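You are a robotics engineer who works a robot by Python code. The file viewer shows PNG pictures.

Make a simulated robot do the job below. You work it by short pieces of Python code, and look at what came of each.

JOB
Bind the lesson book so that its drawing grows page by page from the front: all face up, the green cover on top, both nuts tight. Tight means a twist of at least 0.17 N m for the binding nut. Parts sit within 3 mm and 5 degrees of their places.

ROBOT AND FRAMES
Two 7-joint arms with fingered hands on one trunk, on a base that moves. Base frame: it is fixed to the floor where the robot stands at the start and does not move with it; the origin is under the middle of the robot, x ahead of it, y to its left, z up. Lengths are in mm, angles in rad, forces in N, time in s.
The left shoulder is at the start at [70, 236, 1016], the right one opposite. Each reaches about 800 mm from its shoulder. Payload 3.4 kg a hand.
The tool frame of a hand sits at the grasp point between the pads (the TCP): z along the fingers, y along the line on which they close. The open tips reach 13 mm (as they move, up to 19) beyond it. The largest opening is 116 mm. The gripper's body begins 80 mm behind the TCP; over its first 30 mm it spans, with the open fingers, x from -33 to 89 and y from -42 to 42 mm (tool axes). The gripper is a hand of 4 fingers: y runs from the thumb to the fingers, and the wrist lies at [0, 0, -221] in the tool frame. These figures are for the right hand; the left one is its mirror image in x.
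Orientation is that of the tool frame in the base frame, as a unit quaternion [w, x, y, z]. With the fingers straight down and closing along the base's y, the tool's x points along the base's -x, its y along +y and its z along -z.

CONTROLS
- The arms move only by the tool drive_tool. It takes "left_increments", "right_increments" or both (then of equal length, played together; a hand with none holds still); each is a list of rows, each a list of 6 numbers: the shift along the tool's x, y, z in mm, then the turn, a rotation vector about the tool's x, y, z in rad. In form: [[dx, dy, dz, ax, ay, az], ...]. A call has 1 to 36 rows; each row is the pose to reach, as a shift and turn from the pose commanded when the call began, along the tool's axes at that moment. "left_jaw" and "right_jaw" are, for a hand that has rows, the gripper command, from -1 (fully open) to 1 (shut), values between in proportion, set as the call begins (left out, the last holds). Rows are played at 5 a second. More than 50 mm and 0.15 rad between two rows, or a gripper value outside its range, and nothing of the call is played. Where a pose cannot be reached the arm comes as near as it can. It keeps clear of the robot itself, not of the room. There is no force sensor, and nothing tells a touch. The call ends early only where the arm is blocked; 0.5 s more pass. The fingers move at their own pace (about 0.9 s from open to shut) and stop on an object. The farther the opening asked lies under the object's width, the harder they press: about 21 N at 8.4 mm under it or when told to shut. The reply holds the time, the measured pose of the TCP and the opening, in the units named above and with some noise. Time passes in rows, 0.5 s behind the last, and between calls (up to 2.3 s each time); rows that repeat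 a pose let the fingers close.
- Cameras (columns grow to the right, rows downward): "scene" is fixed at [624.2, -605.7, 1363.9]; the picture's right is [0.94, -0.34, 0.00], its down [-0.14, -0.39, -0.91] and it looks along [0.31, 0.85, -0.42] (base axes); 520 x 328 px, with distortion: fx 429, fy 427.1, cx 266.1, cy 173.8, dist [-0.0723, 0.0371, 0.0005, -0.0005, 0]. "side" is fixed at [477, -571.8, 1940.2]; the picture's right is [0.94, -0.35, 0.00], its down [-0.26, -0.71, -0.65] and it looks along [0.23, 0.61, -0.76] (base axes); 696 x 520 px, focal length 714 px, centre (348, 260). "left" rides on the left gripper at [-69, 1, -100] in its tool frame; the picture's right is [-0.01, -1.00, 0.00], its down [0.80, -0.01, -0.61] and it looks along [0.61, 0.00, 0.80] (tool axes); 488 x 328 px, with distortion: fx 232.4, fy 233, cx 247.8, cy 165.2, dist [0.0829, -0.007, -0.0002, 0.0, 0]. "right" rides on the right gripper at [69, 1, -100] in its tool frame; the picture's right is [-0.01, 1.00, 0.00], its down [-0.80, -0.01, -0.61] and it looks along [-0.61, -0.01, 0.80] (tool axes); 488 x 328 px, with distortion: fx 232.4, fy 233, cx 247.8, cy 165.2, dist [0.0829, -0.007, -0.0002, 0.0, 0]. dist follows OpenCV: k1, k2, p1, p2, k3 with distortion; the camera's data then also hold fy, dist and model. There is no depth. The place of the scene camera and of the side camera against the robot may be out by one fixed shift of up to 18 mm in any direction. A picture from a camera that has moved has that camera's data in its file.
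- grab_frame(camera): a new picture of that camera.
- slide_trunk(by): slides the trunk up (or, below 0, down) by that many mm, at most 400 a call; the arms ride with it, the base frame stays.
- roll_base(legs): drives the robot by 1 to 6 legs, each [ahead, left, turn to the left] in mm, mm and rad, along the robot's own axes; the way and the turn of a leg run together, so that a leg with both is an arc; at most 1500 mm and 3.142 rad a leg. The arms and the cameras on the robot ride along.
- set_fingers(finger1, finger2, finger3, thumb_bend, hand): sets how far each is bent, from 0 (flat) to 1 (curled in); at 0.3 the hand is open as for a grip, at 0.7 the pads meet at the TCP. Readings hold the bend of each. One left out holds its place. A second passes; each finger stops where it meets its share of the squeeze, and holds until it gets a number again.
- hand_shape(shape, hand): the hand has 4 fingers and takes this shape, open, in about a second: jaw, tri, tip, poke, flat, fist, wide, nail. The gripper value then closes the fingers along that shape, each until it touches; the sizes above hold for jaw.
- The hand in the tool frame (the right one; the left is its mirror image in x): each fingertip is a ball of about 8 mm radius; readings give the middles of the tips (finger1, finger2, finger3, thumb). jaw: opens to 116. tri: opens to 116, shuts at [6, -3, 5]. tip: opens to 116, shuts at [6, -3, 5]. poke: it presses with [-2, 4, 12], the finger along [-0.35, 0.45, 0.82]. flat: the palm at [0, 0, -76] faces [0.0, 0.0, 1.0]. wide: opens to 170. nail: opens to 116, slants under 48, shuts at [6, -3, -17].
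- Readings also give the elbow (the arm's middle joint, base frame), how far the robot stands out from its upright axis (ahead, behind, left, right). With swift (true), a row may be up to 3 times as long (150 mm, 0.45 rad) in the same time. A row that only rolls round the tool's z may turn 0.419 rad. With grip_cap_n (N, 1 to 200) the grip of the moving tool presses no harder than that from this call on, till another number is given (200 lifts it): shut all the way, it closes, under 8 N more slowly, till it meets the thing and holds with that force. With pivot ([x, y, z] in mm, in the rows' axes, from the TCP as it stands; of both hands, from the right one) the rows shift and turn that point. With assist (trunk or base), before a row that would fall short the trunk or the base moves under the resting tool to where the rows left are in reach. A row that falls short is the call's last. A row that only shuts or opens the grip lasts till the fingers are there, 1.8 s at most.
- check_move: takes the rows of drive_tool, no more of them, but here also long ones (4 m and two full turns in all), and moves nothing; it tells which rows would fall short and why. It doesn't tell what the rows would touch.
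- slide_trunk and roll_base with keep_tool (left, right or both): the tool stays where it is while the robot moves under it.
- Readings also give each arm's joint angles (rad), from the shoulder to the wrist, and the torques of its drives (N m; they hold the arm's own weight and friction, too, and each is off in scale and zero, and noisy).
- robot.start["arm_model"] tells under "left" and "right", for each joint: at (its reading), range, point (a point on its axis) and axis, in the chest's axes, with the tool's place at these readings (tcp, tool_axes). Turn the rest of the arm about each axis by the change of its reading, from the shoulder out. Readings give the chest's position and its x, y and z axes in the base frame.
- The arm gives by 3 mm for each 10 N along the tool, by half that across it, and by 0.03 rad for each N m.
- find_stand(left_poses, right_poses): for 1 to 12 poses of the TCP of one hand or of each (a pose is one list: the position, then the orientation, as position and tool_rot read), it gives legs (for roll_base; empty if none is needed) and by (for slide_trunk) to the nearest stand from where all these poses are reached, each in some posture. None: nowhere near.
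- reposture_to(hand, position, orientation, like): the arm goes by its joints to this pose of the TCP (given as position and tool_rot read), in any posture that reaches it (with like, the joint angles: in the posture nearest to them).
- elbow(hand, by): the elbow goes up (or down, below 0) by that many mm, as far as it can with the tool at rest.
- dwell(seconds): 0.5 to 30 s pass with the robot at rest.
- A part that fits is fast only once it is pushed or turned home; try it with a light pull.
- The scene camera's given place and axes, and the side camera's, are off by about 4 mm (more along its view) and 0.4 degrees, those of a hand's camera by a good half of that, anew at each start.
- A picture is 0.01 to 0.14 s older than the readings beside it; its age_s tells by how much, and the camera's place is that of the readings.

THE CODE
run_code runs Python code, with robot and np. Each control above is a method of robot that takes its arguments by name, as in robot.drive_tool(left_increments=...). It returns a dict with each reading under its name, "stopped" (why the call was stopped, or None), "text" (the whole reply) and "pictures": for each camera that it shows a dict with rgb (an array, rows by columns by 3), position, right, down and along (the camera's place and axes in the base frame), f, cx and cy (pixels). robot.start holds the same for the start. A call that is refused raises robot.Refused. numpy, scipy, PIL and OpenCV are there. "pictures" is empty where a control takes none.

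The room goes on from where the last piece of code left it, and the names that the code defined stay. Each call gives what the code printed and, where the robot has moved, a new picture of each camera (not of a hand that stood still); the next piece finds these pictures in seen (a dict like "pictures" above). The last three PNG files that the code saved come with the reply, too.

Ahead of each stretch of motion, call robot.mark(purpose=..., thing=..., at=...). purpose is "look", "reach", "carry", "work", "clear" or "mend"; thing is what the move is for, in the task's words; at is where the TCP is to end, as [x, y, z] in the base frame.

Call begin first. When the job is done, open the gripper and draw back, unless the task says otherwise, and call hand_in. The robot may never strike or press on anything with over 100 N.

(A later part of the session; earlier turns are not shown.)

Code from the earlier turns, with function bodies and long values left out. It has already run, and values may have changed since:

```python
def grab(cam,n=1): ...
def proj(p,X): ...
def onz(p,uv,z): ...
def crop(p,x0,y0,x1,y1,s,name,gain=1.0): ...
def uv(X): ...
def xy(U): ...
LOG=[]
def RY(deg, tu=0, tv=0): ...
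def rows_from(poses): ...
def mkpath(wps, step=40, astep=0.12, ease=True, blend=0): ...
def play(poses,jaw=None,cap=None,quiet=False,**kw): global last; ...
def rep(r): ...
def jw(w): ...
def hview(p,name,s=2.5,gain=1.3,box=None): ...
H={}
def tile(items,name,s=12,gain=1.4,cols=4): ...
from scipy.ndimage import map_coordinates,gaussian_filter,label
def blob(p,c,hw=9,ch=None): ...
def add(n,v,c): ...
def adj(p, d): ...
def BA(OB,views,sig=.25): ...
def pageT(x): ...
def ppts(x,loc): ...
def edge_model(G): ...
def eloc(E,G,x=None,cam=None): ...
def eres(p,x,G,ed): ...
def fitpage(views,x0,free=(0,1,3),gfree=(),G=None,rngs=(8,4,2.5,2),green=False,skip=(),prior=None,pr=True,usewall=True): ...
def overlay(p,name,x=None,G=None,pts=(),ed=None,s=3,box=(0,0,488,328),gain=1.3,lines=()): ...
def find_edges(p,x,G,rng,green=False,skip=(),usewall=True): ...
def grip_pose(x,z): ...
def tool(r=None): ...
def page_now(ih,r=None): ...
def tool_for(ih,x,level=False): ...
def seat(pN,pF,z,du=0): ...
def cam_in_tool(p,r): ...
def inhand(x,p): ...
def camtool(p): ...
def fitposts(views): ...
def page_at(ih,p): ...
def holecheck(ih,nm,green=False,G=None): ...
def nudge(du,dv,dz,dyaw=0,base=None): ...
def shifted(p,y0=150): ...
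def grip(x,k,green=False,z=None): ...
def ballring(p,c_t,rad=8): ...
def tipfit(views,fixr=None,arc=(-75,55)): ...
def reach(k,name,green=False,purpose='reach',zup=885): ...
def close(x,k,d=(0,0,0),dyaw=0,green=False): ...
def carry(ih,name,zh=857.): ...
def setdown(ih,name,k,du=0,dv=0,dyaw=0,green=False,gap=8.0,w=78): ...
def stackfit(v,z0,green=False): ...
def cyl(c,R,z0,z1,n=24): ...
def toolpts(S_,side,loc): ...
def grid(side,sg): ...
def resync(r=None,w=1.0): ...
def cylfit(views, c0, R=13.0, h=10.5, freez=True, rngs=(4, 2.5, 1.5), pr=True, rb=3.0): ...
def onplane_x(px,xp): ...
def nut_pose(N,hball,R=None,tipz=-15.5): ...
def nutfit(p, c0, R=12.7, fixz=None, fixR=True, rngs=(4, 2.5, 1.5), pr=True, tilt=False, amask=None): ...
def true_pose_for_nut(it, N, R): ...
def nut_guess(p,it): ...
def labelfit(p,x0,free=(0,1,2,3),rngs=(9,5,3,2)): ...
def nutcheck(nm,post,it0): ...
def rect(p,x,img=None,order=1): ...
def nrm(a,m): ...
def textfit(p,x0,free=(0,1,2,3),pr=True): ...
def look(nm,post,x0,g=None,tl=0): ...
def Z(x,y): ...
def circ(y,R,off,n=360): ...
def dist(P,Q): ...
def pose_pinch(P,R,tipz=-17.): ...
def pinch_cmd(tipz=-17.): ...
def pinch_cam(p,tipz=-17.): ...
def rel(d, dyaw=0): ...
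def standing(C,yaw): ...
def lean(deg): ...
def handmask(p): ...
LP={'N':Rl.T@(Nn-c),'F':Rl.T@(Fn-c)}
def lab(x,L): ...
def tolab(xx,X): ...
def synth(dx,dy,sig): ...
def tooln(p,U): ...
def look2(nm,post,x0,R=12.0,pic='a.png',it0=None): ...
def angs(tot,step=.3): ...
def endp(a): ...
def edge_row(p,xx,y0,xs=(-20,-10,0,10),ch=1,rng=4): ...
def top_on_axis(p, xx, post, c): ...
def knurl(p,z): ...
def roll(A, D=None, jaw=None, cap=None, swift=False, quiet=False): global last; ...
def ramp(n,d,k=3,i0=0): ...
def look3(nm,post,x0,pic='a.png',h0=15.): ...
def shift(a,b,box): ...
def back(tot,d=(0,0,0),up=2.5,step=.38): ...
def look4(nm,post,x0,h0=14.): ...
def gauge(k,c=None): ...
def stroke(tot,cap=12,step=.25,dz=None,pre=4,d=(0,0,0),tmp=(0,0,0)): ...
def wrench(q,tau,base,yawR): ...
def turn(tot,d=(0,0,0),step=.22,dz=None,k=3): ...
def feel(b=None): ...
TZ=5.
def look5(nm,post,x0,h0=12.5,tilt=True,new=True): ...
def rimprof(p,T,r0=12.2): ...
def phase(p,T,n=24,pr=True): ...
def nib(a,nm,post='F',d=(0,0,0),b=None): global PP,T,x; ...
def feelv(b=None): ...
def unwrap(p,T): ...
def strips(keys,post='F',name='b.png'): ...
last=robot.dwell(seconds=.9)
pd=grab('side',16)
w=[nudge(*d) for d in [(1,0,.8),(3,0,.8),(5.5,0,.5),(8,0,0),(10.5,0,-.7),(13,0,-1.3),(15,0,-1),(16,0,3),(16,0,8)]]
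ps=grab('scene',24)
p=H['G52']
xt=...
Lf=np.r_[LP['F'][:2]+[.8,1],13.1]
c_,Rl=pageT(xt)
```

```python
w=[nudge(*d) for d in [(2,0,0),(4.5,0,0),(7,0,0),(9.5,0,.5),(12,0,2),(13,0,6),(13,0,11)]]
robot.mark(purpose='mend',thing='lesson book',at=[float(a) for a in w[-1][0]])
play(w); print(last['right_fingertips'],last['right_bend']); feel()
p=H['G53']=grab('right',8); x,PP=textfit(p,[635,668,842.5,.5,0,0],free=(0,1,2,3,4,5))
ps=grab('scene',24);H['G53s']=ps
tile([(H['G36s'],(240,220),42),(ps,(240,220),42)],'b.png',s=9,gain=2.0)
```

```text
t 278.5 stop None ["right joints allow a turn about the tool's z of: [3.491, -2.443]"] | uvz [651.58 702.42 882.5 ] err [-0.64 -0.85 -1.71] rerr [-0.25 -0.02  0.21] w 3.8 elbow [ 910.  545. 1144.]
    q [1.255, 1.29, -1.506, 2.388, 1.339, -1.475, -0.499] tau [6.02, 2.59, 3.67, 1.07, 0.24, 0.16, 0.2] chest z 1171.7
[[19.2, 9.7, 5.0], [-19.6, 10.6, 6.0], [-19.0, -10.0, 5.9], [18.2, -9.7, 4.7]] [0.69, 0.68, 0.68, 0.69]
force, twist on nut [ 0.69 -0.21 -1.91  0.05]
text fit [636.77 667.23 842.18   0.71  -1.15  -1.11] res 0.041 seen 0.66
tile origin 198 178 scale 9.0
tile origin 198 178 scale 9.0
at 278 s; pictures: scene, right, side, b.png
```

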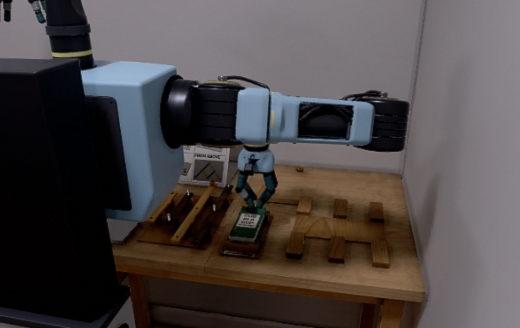

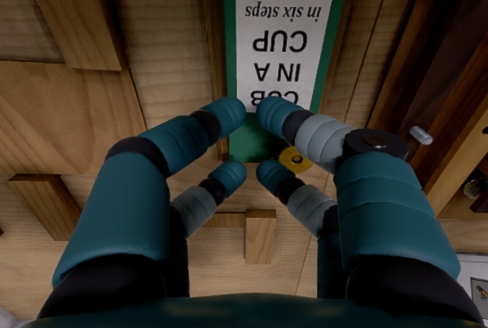

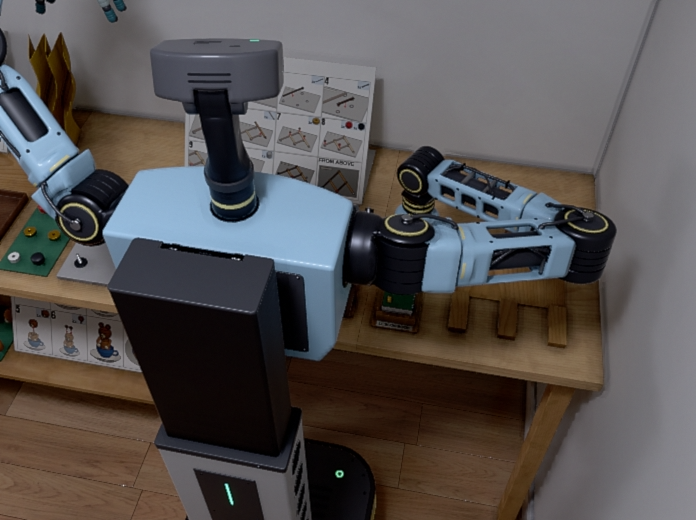

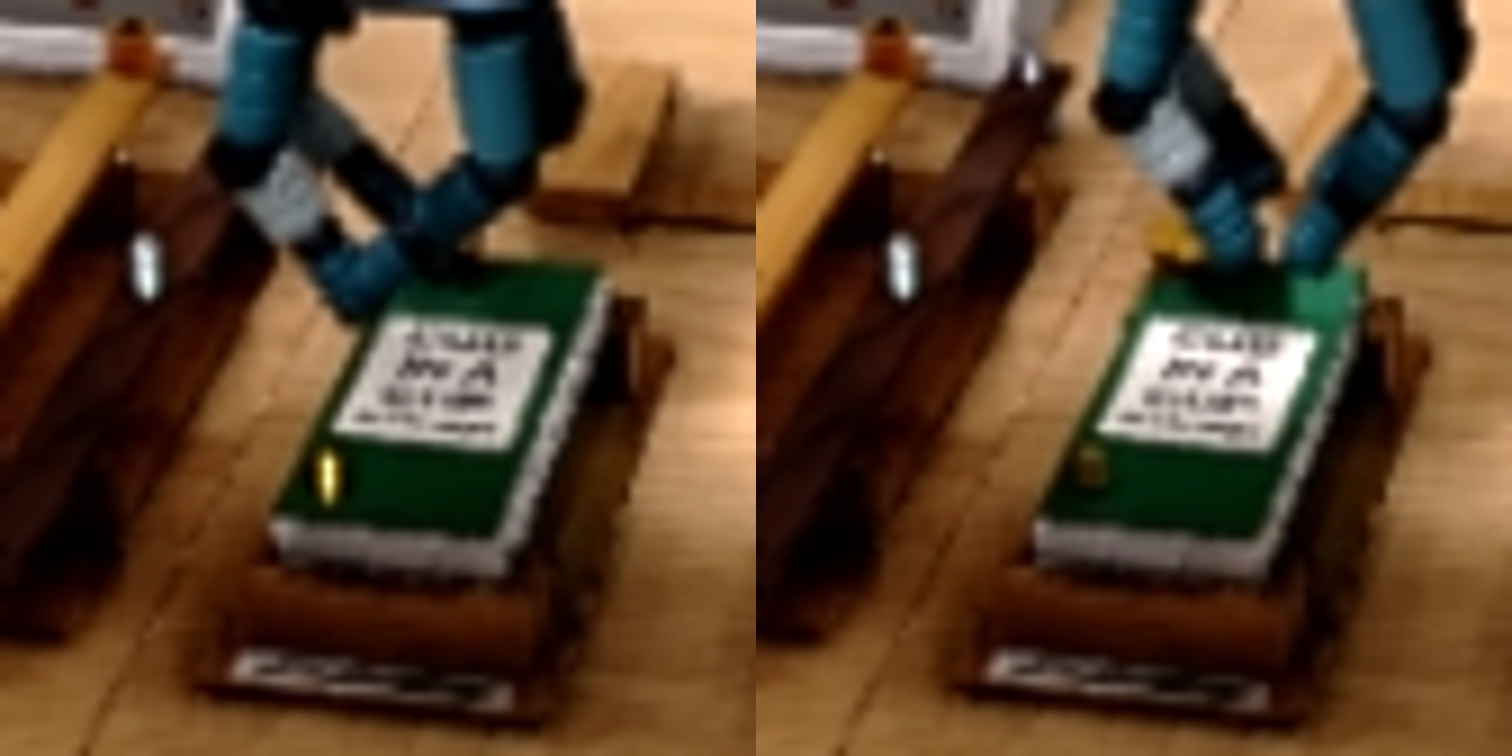

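```python
for k in ['N9','N10','N11','F1','F2','F3','F4','G2','G3','G4','G11','G12','G13','G14']:
    p=H[k]; c0=(252,204) if k[0] in 'NF' else ((252,197) if k in('G2','G3','G4') else (252,209))
    b=blob(p,c0,9,ch=1)[0]; b,r=blob(p,b,9,ch=1); print(k,b,round(r,2),uv(p['position']).round(1))
for i,(p_,R_,r) in enumerate(LOG):
    if 98<r['time_s']<150: print(i,r['time_s'],uv(r['right_position']).round(1),r['right_width'],r['right_fingertips'][1:3],r['right_joint torques'][4:])
```

```text
N9 [251.74 203.62] 6.11 [654.8 981.5 893.6]
N10 [251.75 203.91] 6.13 [655.  982.3 892.1]
N11 [251.99 203.83] 6.11 [656.7 983.  910.1]
F1 [251.9  203.62] 6.38 [622.  679.1 962.4]
F2 [251.88 203.26] 6.31 [623.7 677.8 961.5]
F3 [251.87 203.17] 6.27 [619.3 639.3 947.4]
F4 [252.03 203.5 ] 6.48 [619.5 637.9 943.6]
G2 [250.84 196.82] 6.1 [602.3 623.  938.7]
G3 [251.25 196.83] 6.09 [638.8 598.3 936.1]
G4 [250.72 197.06] 5.94 [639.  607.2 936.3]
G11 [251.8  209.45] 5.96 [637.7 602.9 933. ]
G12 [251.73 209.44] 6.0 [618.2 639.  948.5]
G13 [251.73 209.42] 6.0 [618.9 637.9 943.5]
G14 [251.81 209.4 ] 5.98 [619.9 638.9 939.9]
47 98.4 [639.8 659.4 845.6] 76.9 [[-18.8, 46.5, 5.2], [-19.0, -47.1, 4.8]] [0.29, 0.26, 0.22]
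48 100.6 [659.2 865.  895.3] 77.3 [[-18.8, 46.5, 5.2], [-19.0, -47.1, 4.8]] [0.0, 0.37, 0.21]
49 105.4 [ 656.2 1034.   849.9] 40.3 [[-19.0, 27.1, -14.2], [-19.4, -25.8, -14.9]] [-0.02, 0.42, 0.24]
50 109.0 [ 657.1 1053.3  798. ] 35.8 [[-19.1, 25.1, -16.8], [-18.3, -25.5, -16.8]] [0.14, 0.28, 0.3]
51 109.7 [ 656.3 1052.3  793.5] 35.7 [[-19.1, 25.1, -16.8], [-18.3, -25.5, -16.8]] [0.11, 0.28, 0.17]
52 110.5 [ 656.8 1051.7  792.3] 35.0 [[-19.1, 25.1, -16.8], [-18.3, -25.5, -16.8]] [0.04, 0.33, 0.19]
53 111.4 [ 657.1 1052.2  792.3] 15.8 [[-18.3, 19.2, -17.0], [-19.0, -18.3, -16.1]] [0.17, 0.18, 0.21]
54 112.9 [ 656.4 1052.   813. ] 0.2 [[-19.1, 12.4, -17.0], [-19.0, -10.8, -17.2]] [0.27, 0.12, 0.14]
55 114.5 [ 655.9 1053.5  792.1] 34.4 [[-18.4, 25.0, -17.0], [-19.4, -25.0, -17.0]] [0.19, 0.34, 0.18]
56 115.9 [ 656.7 1051.7  792.6] 6.2 [[-18.5, 19.9, -17.9], [-19.3, -20.3, -17.3]] [0.26, 0.23, 0.2]
57 117.6 [ 657.2 1051.6  807.8] 5.4 [[-19.4, 17.1, -18.3], [-19.0, -16.5, -17.4]] [0.22, 0.19, 0.19]
58 120.8 [622.7 748.8 860.4] 5.4 [[-19.4, 17.1, -18.3], [-19.0, -16.5, -17.4]] [0.22, 0.19, 0.23]
59 124.8 [620.  707.2 848.2] 5.4 [[-19.4, 17.1, -18.3], [-19.0, -16.5, -17.4]] [0.15, 0.31, 0.15]
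60 125.6 [619.5 707.3 842.6] 5.4 [[-19.4, 17.1, -18.3], [-19.4, -17.2, -19.5]] [0.19, 0.35, 0.24]
61 126.8 [619.3 707.7 841.1] 5.5 [[-19.0, 17.2, -19.3], [-19.3, -16.6, -18.9]] [0.17, -0.04, 0.21]
62 127.6 [619.7 708.9 839.2] 5.4 [[-19.0, 17.2, -19.3], [-19.3, -16.6, -18.9]] [0.26, 0.2, 0.29]
63 128.6 [620.1 711.7 838.7] 5.2 [[-18.8, 15.3, -19.2], [-19.3, -16.6, -18.9]] [0.19, 0.33, 0.22]
64 130.3 [621.1 707.4 838.4] 32.5 [[-19.2, 24.1, -17.2], [-19.2, -24.5, -17.0]] [0.25, 0.26, 0.23]
65 131.8 [612.6 690.9 835.2] 38.4 [[-19.4, 26.6, -15.9], [-19.0, -25.5, -15.6]] [0.33, 0.24, 0.23]
66 138.1 [612.6 690.7 834.8] 5.4 [[-19.0, 17.6, -17.7], [-19.0, -17.7, -18.2]] [0.31, 0.25, 0.25]
67 139.6 [639.8 666.8 835.5] 5.4 [[-19.0, 17.6, -17.7], [-19.0, -17.7, -18.2]] [0.25, 0.3, 0.19]
68 141.2 [639.  676.  836.3] 5.4 [[-18.6, 17.2, -18.2], [-19.0, -17.7, -18.2]] [0.17, 0.29, 0.24]
69 143.2 [637.4 658.3 857.4] 5.4 [[-18.6, 17.2, -18.2], [-19.0, -17.7, -18.2]] [0.71, -0.15, 0.17]
70 144.3 [636.  662.7 850.9] 5.5 [[-18.1, 16.9, -18.6], [-19.0, -17.7, -18.2]] [0.08, 0.59, 0.11]
71 147.0 [637.  663.3 852. ] 34.4 [[-18.0, 25.3, -16.5], [-18.8, -24.6, -16.4]] [-0.12, 0.59, 0.2]
72 149.1 [636.8 672.4 838.5] 34.9 [[-18.0, 25.3, -16.5], [-18.8, -24.6, -16.4]] [0.19, 0.25, 0.17]
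73 149.8 [636.7 673.1 833.7] 34.6 [[-18.0, 25.3, -16.5], [-18.8, -24.6, -16.4]] [0.34, 0.35, 0.18]
at 278 s; pictures: none, as the robot has not moved
```

```python
N2T=np.array([705,1063.5,814.8])
robot.mark(purpose='reach',thing='binding nut',at=[float(a) for a in pose_pinch(N2T+[0,0,-2],RY(0),TZ)[0]])
last=robot.roll_base(legs=[[90,0,0]]); print(last['text'][-420:]); resync()
print('base uv',uv(np.r_[last['robot x, y, heading'][:2],0]))
Pt=uv(pose_pinch(N2T+[0,0,18],RY(0),TZ)[0])
wp=mkpath([(np.array([690,960,880.]),RY(0)),(Pt,RY(0))],step=38,blend=40)
print(robot.check_move(right_increments=rows_from(wp+[(xy(Pt-[0,0,24]),RY(0))]))['text'][:300])
play(wp,jaw=jw(36))
p=H['M0']=grab('right',8); hview(p,'a.png',s=2.5,gain=1.6)
```

```text
t angles: [1.255, 1.288, -1.504, 2.388, 1.34, -1.477, -0.497]
right_joint torques: [6.11, 3.55, 3.93, 1.82, 0.2, 0.17, 0.23]
right_elbow: [1106.7, 55.4, 1140.3]
trunk travel left (down, up): [-679.0, 261.0]
robot x, y, heading: [597.9, 166.8, 1.018]
stands out: [523.0, 263.0, 486.0, 553.0]
chest position: [602.7, 172.4, 1171.9]
chest axes: [[0.5261, 0.8504, -0.0026], [-0.8504, 0.5261, -0.0001], [0.0013, 0.0023, 1.0]]
resync [651.59 793.12 882.35]
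base uv [418.66 458.29   0.  ]
every row is in reach
right fingertips at the last pose, as now bent (base frame): [[1135.0, 501.0, 809.0], [1154.0, 534.0, 809.0], [1172.0, 523.0, 809.0], [1153.0, 491.0, 809.0]]
t 283.4 stop None ["right joints allow a turn about the tool's z of: [4.189, -1.745]"] | uvz [ 708.93 1046.37  837.8 ] err [ 1.37 -0.43  0.7 ] rerr [0.16 0.04 0.15] w 35.0 elbow [ 801.  756. 1109.]
    q [1.29, 0.674, -1.449, 1.082, 1.401, -1.417, -1.161] tau [12.56, 1.83, 4.02, 0.44, 0.3, 0.07, 0.25] chest z 1171.6
at 283 s; pictures: scene, right, left, side, a.png
```

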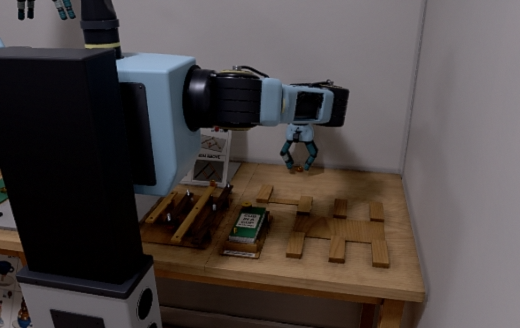

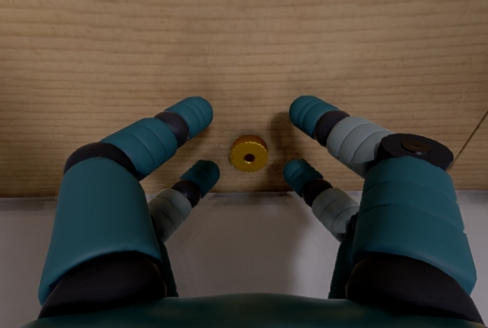

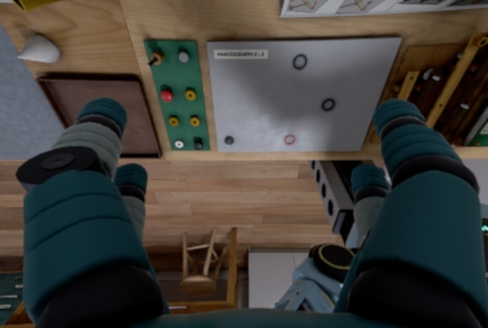

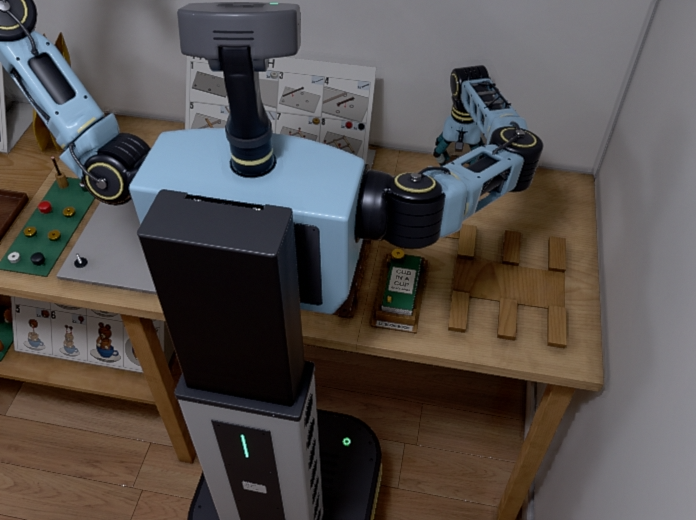

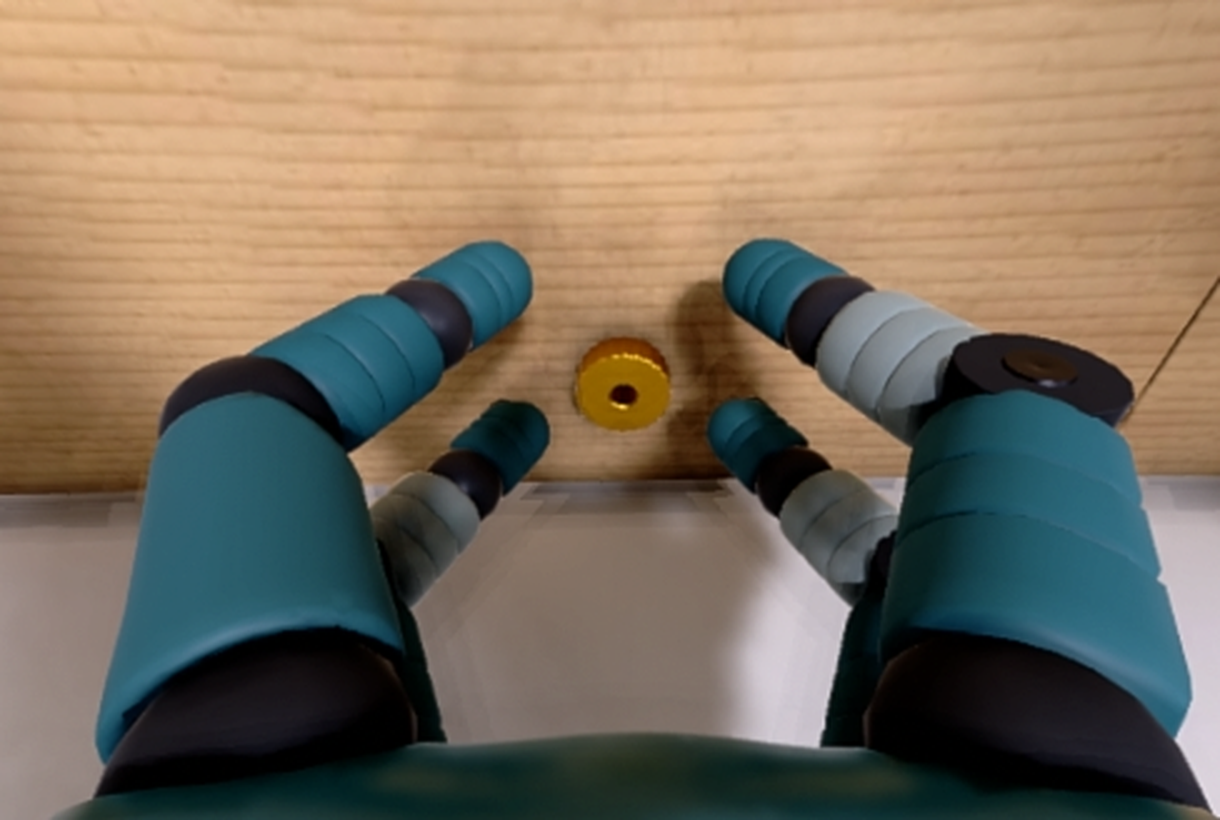

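```python
def looknut(nm,T0,new=True,R=12.2):
    p=grab('right',8) if new else H[nm];H[nm]=p
    b=blob(p,proj(p,xy(T0))[0],9,ch=1)[0];b=blob(p,b,8,ch=1)[0];g=uv(onz(p,b,T0[2])[0])
    z,it,M=nutfit(p,g,R=R,fixz=T0[2],fixR=False,tilt=False,rngs=(5,4,2.5,1.5),pr=False)
    print('bore',b,'nut',z[:4],'in tool',it,'| pinch - top',nut_guess(p,[-19.,0,TZ])-z[:3])
    c=proj(p,xy(z[:3]))[0].astype(int);overlay(p,'a.png',pts=list(M[0]),s=4,box=(110,60,390,280),gain=1.6)
    return z[:3],it
T2,it=looknut('M0',N2T,new=False)
e=nut_guess(H['M0'],[-19.,0,TZ])-T2; d=-e+[0,0,-2.0]; print(d)
w=[nudge(d[0]*.7,d[1]*.7,d[2]*.3),nudge(d[0],d[1],d[2]*.7),nudge(d[0],d[1],d[2]*.93),nudge(*d)]
robot.mark(purpose='reach',thing='binding nut',at=[float(a) for a in w[-1][0]])
play(w); print(last['right_fingertips'])
T2,it=looknut('M1',T2)
```

```text
bore [249.1  157.36] nut [ 706.47 1065.16  814.8    12.37] in tool [-20.31  -1.22  23.56] | pinch - top [-1.22 -1.32 18.56]
[  1.22   1.32 -20.56]
t 284.6 stop None ["right joints allow a turn about the tool's z of: [4.189, -1.745]"] | uvz [ 708.96 1047.46  818.6 ] err [ 0.18 -0.67  2.06] rerr [0.   0.   0.15] w 35.0 elbow [ 797.  755. 1102.]
    q [1.26, 0.646, -1.449, 1.03, 1.393, -1.381, -1.183] tau [12.28, 2.31, 3.77, 0.92, 0.13, 0.33, 0.24] chest z 1171.6
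[[19.2, 25.8, 5.2], [-17.9, 25.5, 4.9], [-19.4, -25.7, 5.4], [18.2, -25.5, 5.3]]
bore [250.78 173.91] nut [ 706.7  1064.51  814.8    11.96] in tool [-18.98  -0.54   4.53] | pinch - top [-0.54  0.02 -0.47]
at 285 s; pictures: scene, right, side, a.png
```

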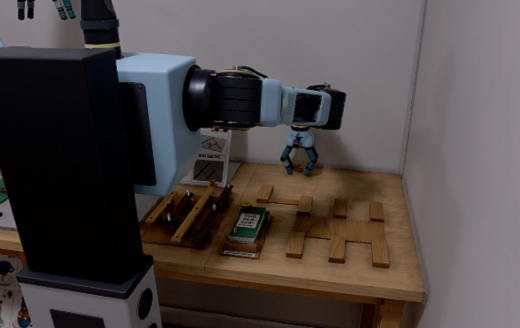

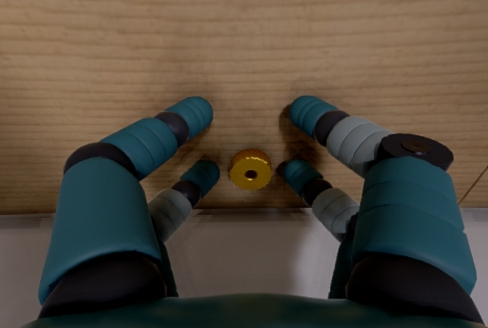

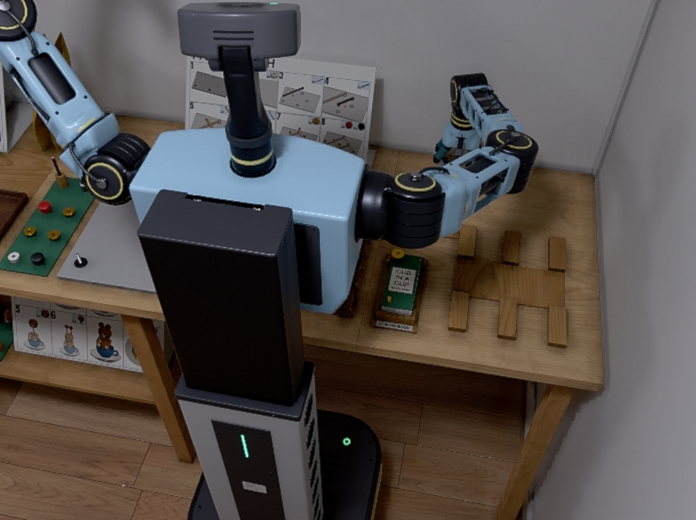

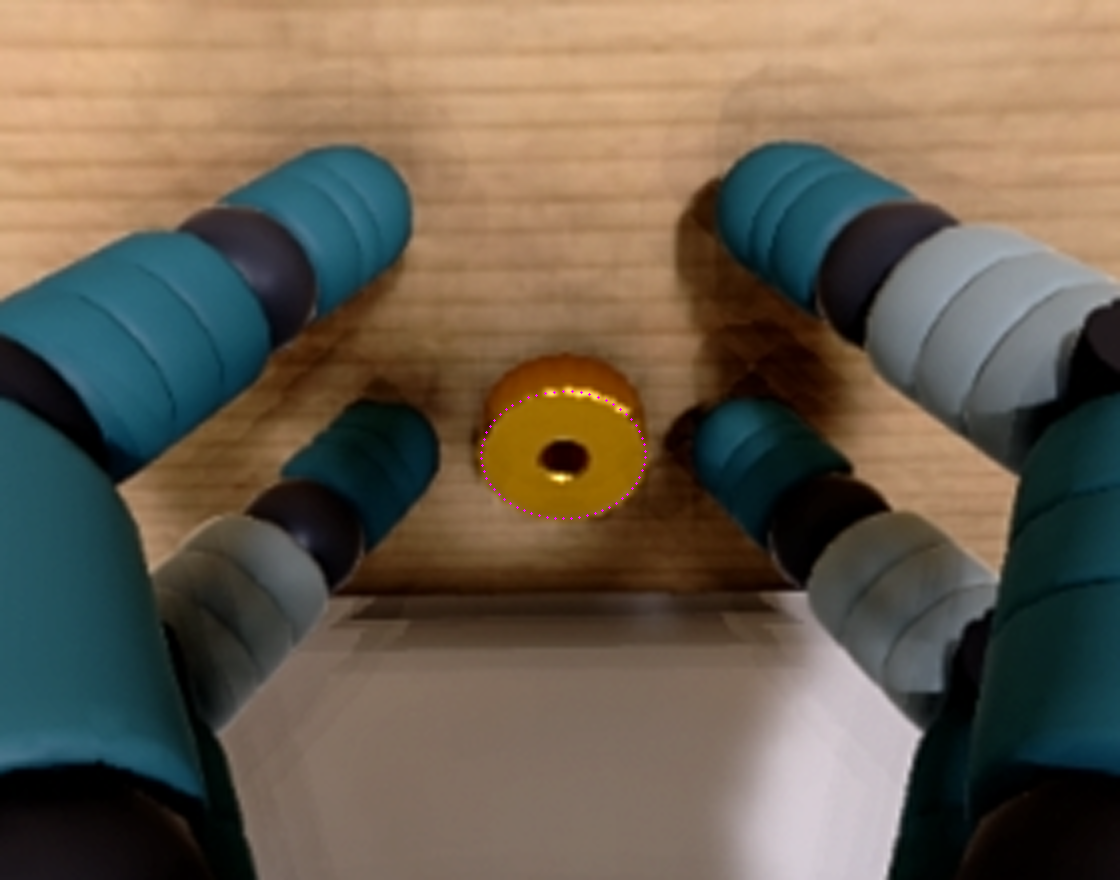

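```python
robot.mark(purpose='reach',thing='binding nut',at=[float(a) for a in nudge(.3,0,-2.4)[0]])
play([nudge(.3,0,-2.4)]*4,jaw=jw(4),cap=200); print(last['right_fingertips'])
last=robot.dwell(seconds=1.0); rep(last); print(last['right_fingertips'],last['right_bend'])
T2,it=looknut('M2',T2)
bt=np.array([12.4,2.05,3.9,.7,.2,.22,.23]); feel(bt)
```

```text
t 286.1 stop None ["right joints allow a turn about the tool's z of: [4.189, -1.745]"] | uvz [ 708.93 1047.32  816.7 ] err [-0.15 -0.81  2.56] rerr [0.16 0.04 0.15] w 9.4 elbow [ 795.  760. 1100.]
    q [1.255, 0.644, -1.449, 1.026, 1.391, -1.377, -1.183] tau [13.54, 3.17, 4.33, 1.46, 0.23, 0.24, 0.22] chest z 1171.6
[[19.2, 4.5, 1.3], [-18.9, 3.9, 0.1], [-19.5, -7.0, 1.0], [18.0, -6.4, 2.7]]
t 287.1 stop None [] | uvz [ 709.01 1047.37  816.8 ] err [-0.07 -0.75  2.66] rerr [0.16 0.04 0.15] w 3.8 elbow [ 795.  760. 1100.]
    q [1.255, 0.644, -1.449, 1.026, 1.391, -1.377, -1.183] tau [13.06, 2.42, 3.57, 1.1, 0.26, 0.23, 0.17] chest z 1171.6
[[19.2, 4.8, 3.1], [-18.7, 6.1, 3.4], [-18.8, -7.8, 4.0], [17.7, -8.1, 4.5]] [0.72, 0.71, 0.7, 0.69]
Traceback (most recent call last):
  File "code157", line 4, in <module>
    T2,it=looknut('M2',T2)
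          ~~~~~~~^^^^^^^^^
  File "code156", line 4, in looknut
    z,it,M=nutfit(p,g,R=R,fixz=T0[2],fixR=False,tilt=False,rngs=(5,4,2.5,1.5),pr=False)
           ~~~~~~^^^^^^^^^^^^^^^^^^^^^^^^^^^^^^^^^^^^^^^^^^^^^^^^^^^^^^^^^^^^^^^^^^^^^^
  File "code62", line 17, in nutfit
    if fm[int(q[1]),int(q[0])]:continue
       ~~^^^^^^^^^^^^^^^^^^^^^
IndexError: index 493 is out of bounds for axis 1 with size 488
at 287 s; pictures: scene, right, side
```

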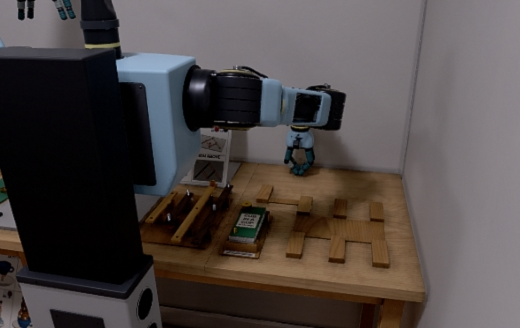

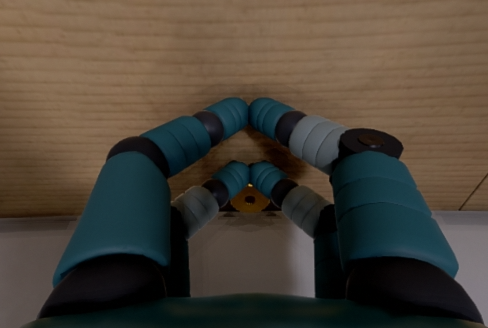

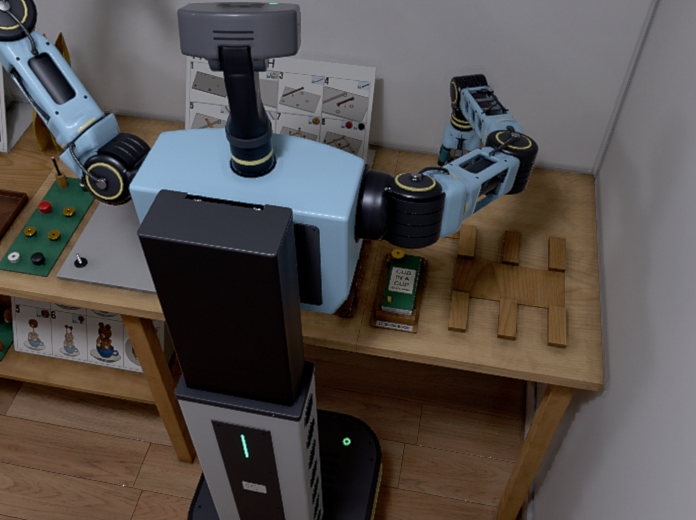

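```python
p=grab('right',12);H['M2']=p; hview(p,'a.png',s=7,gain=2.4,box=(170,130,330,250))
b=blob(p,(250,199),7,ch=0)[0];print(b,uv(onz(p,b,814.3)[0]),'edge',uv(onz(p,np.array([[250,213.5],[30,217],[470,210]]),801.5)))
pd=grab('side',16);ps=grab('scene',16)
crop(pd,410,40,560,200,6,'b.png',gain=1.6);crop(ps,260,70,380,190,8,'c.png',gain=1.6)
strips(['G32','G37'],name='d.png')
```

```text
[249.65 199.  ] [ 707.69 1083.45  814.3 ] edge [[ 707.43 1111.58  801.5 ]
 [ 861.2  1110.69  801.5 ]
 [ 557.21 1106.61  801.5 ]]
G32 G37 hand turned cw 22.8 deg, knurl slid 7.5 deg (corr 0.67)
at 287 s; pictures: c.png, a.png, d.png
```

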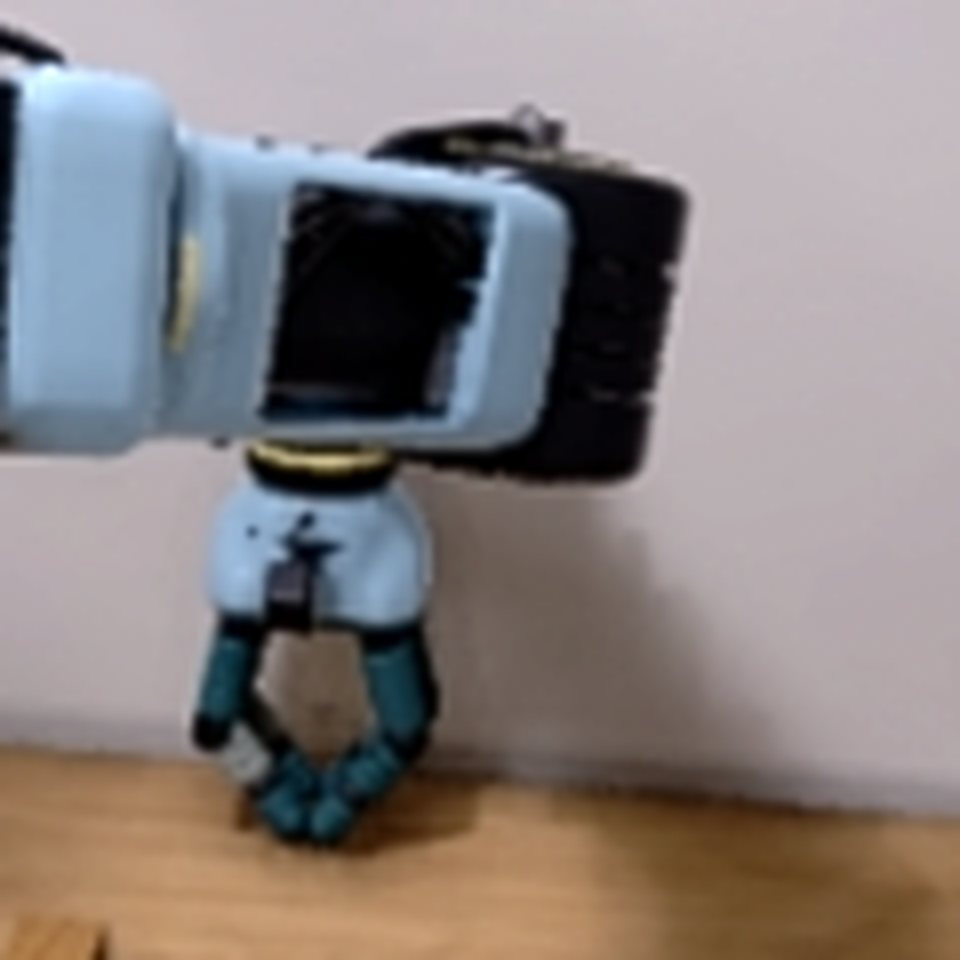

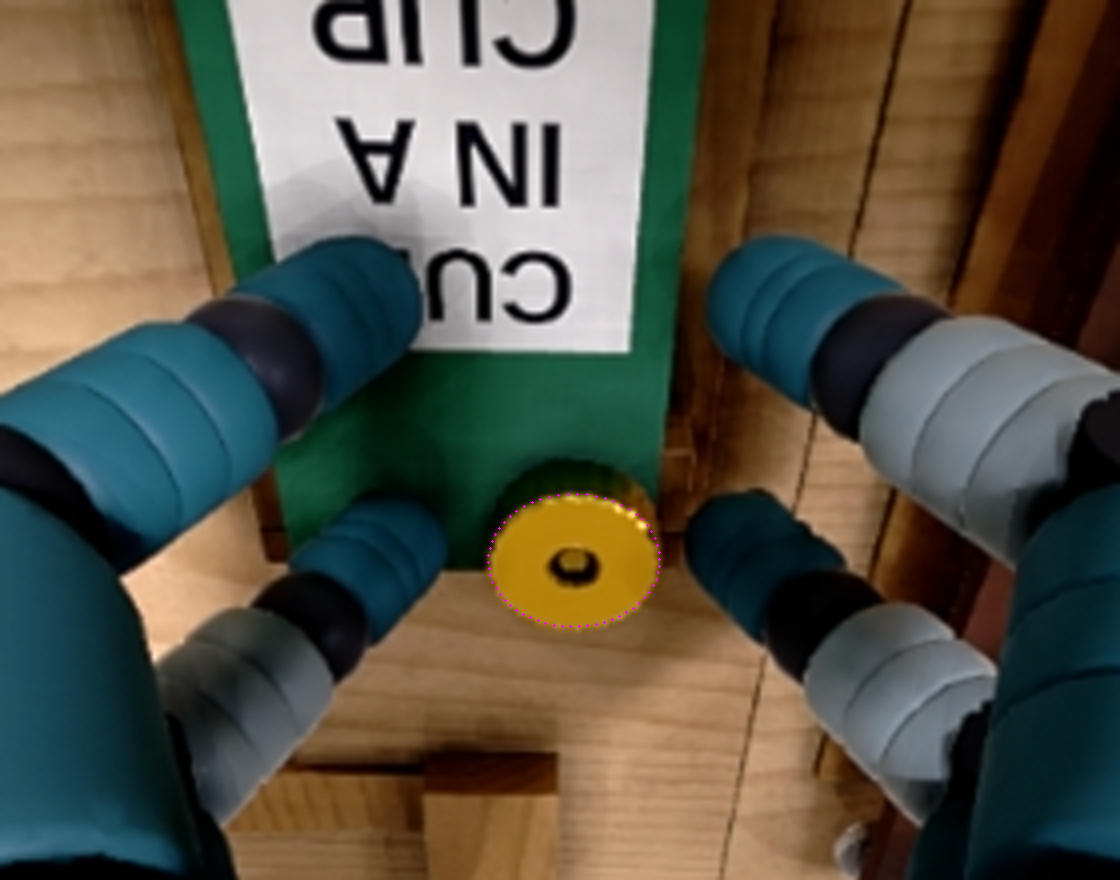

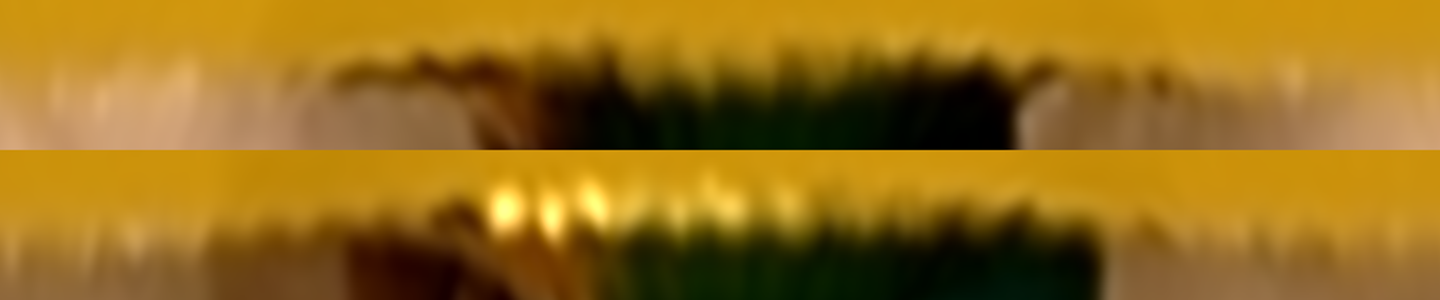

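```python
T2=np.array([707.7,1083.2,814.3]); e=nut_guess(H['M2'],[-19.,0,TZ])-T2; print(e)
d=-e;d[2]=-3.0
w=[nudge(0,-1,.5),nudge(0,-1,.5),nudge(d[0]*.3,d[1]*.3,0),nudge(d[0]*.7,d[1]*.7,0),nudge(d[0],d[1],-1),nudge(*d)]
robot.mark(purpose='mend',thing='binding nut',at=[float(a) for a in w[-1][0]])
play(w,jaw=jw(36),cap=12); print(last['right_fingertips']); feel(bt)
T2,it=looknut('M3',T2)
```

```text
[ -1.02 -18.11  -2.55]
t 288.7 stop None ["right joints allow a turn about the tool's z of: [4.189, -1.745]"] | uvz [ 710.27 1063.48  814.  ] err [ 0.16 -2.75  2.86] rerr [ 0.1  -0.06  0.15] w 35.4 elbow [ 776.  770. 1102.]
    q [1.264, 0.552, -1.44, 0.853, 1.393, -1.374, -1.265] tau [11.95, 1.72, 2.79, 1.11, 0.21, 0.48, 0.22] chest z 1171.2
[[19.4, 26.0, 4.6], [-18.9, 26.1, 4.6], [-19.3, -25.8, 4.4], [18.0, -25.5, 5.5]]
Traceback (most recent call last):
  File "code159", line 5, in <module>
    play(w,jaw=jw(36),cap=12); print(last['right_fingertips']); feel(bt)
                                                                     ^^
NameError: name 'bt' is not defined
at 289 s; pictures: scene, right, side
```

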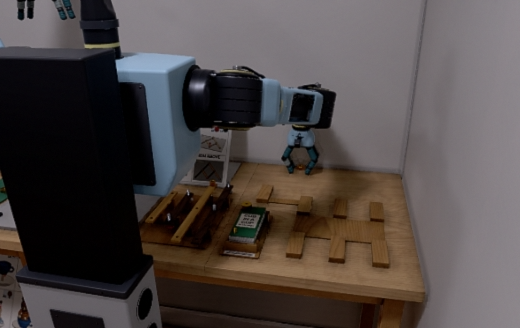

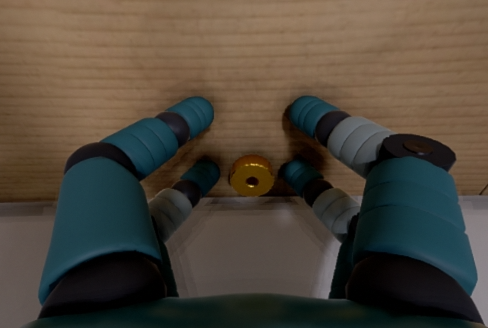

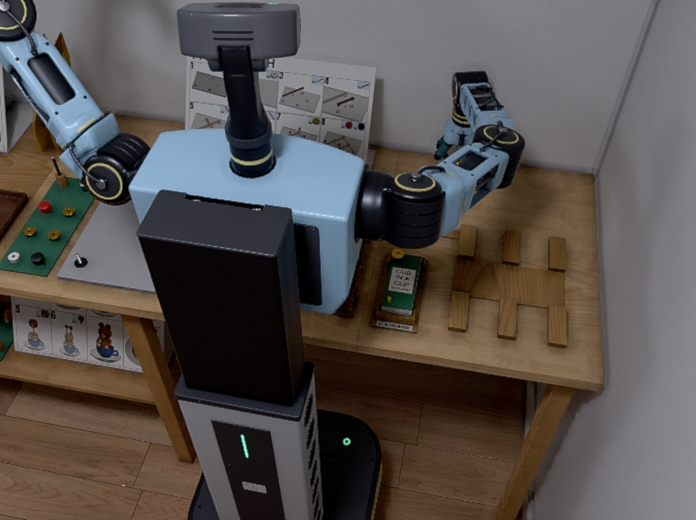

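```python
bt=np.array([12.9,2.3,3.9,.9,.22,.22,.22]); feel(bt)
T2,it=looknut('M3',np.array([707.7,1083.2,814.3]))
def area_R(p,c):
    im=p['rgbf'];yel=(im[...,0]+im[...,1])/2-1.6*im[...,2]
    xs=np.arange(-30,30,.05);out=[]
    for dy in (-1,0,1):
        g=map_coordinates(yel,[c[1]+dy+0*xs,c[0]+xs],order=3);d=np.gradient(gaussian_filter(g,8));out.append(xs[900:][d[900:].argmin()]-xs[:300][d[:300].argmax()])
    return np.round(out,2)
for k,c in [('G37',(253.5,176.6)),('G38',(253.3,177.6)),('G47',(253.5,176.7)),('M1',(250.8,174.2)),('M3',(251.5,181.2))]: print(k,area_R(H[k],c),blob(H[k],c,8,ch=1)[0])
tile([(H['G38'],(252,172),48),(H['M3'],(252,172),48)],'b.png',s=8,gain=2.0)
```

```text
force, twist on nut [-0.45  1.53 -3.33 -0.  ]
bore [252.05 180.67] nut [ 708.65 1081.73  814.3    12.5 ] in tool [-19.5    0.32  -0.28] | pinch - top [ 0.32 -0.5  -5.28]
G37 [43.3  43.45 43.05] [253.32 179.19]
G38 [43.3  43.6  43.45] [253.22 179.93]
G47 [43.55 43.6  42.7 ] [253.46 179.02]
M1 [41.8  42.85 42.35] [250.77 173.91]
M3 [42.5  42.3  42.75] [252.04 180.67]
tile origin 204 124 scale 8.0
tile origin 204 124 scale 8.0
at 289 s; pictures: a.png, b.png
```

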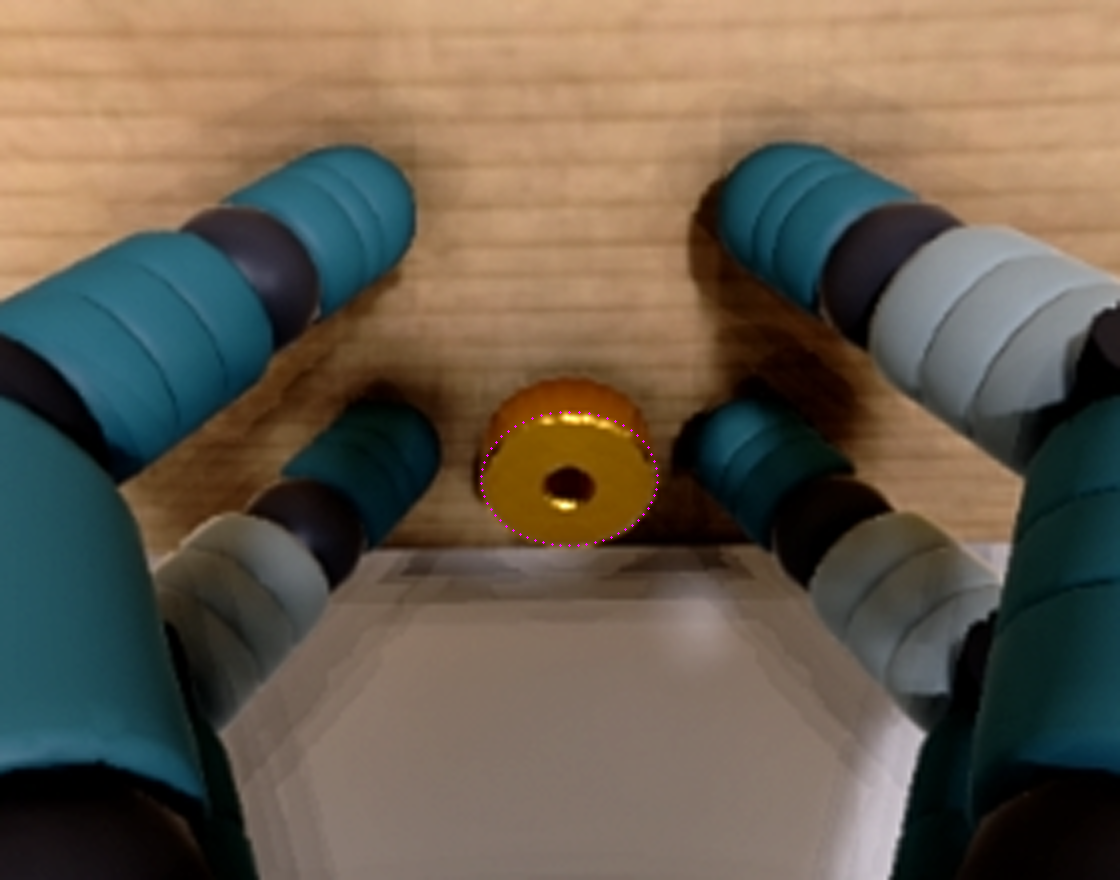

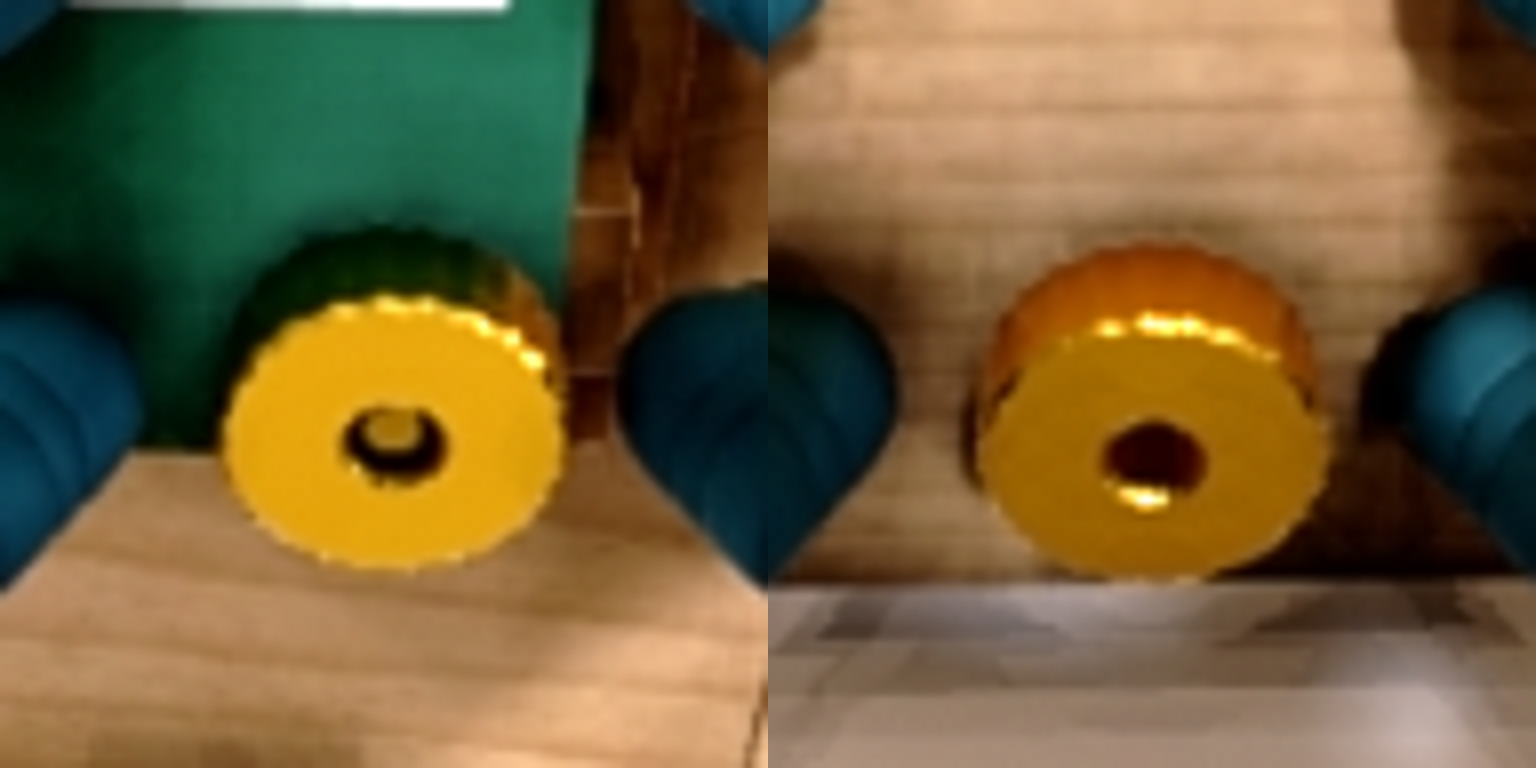

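```python
robot.mark(purpose='reach',thing='binding nut',at=[float(a) for a in nudge(-.2,1.5,.5)[0]])
play([nudge(-.2,1.5,.5)]); feel(bt)
T2,it=looknut('M4',T2)
b=blob(H['M4'],(252,179),8,ch=1)[0]
if 177.6<b[1]<180.0:
    play([nudge(0,0,0)]*4,jaw=1,cap=12); print(last['right_fingertips'])
    last=robot.dwell(seconds=.7); rep(last); print(last['right_fingertips'])
    T2,it=looknut('M5',T2)
```

```text
t 289.5 stop None ["right joints allow a turn about the tool's z of: [4.189, -1.745]"] | uvz [ 709.67 1065.94  813.7 ] err [-0.23 -1.79  2.06] rerr [ 0.1  -0.06  0.15] w 36.0 elbow [ 769.  772. 1102.]
    q [1.265, 0.545, -1.44, 0.845, 1.393, -1.374, -1.269] tau [13.17, 2.43, 3.32, 1.2, 0.17, 0.41, 0.24] chest z 1171.1
force, twist on nut [ 0.01  0.98 -0.66 -0.02]
bore [251.23 179.05] nut [ 707.62 1082.19  814.3    12.34] in tool [-18.26  -0.1   -0.55] | pinch - top [-0.09  0.74 -5.55]
t 291.0 stop None ["right joints allow a turn about the tool's z of: [4.189, -1.745]"] | uvz [ 709.9  1065.96  814.1 ] err [-0.01 -1.77  2.46] rerr [ 0.1  -0.06  0.15] w 6.0 elbow [ 769.  772. 1102.]
    q [1.265, 0.546, -1.438, 0.846, 1.393, -1.372, -1.267] tau [12.43, 2.04, 3.17, 1.2, 0.35, 0.33, 0.21] chest z 1171.1
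[[19.8, 8.4, 4.9], [-18.9, 19.2, 4.9], [-19.0, -19.9, 4.2], [18.7, -7.7, 5.5]]
t 291.7 stop None [] | uvz [ 710.01 1066.15  813.5 ] err [ 0.11 -1.58  1.86] rerr [ 0.1  -0.06  0.15] w 6.5 elbow [ 769.  772. 1102.]
    q [1.264, 0.546, -1.438, 0.846, 1.393, -1.372, -1.269] tau [12.48, 1.96, 3.42, 1.39, 0.41, 0.23, 0.26] chest z 1171.1
[[19.6, 5.0, 2.7], [-19.1, 17.7, 3.6], [-19.6, -18.5, 4.1], [18.8, -5.2, 2.4]]
bore [250.42 181.05] nut [ 708.38 1083.55  814.3    12.5 ] in tool [-19.53  -0.55  -0.75] | pinch - top [-0.54 -0.52 -5.75]
at 292 s; pictures: scene, right, side, a.png
```

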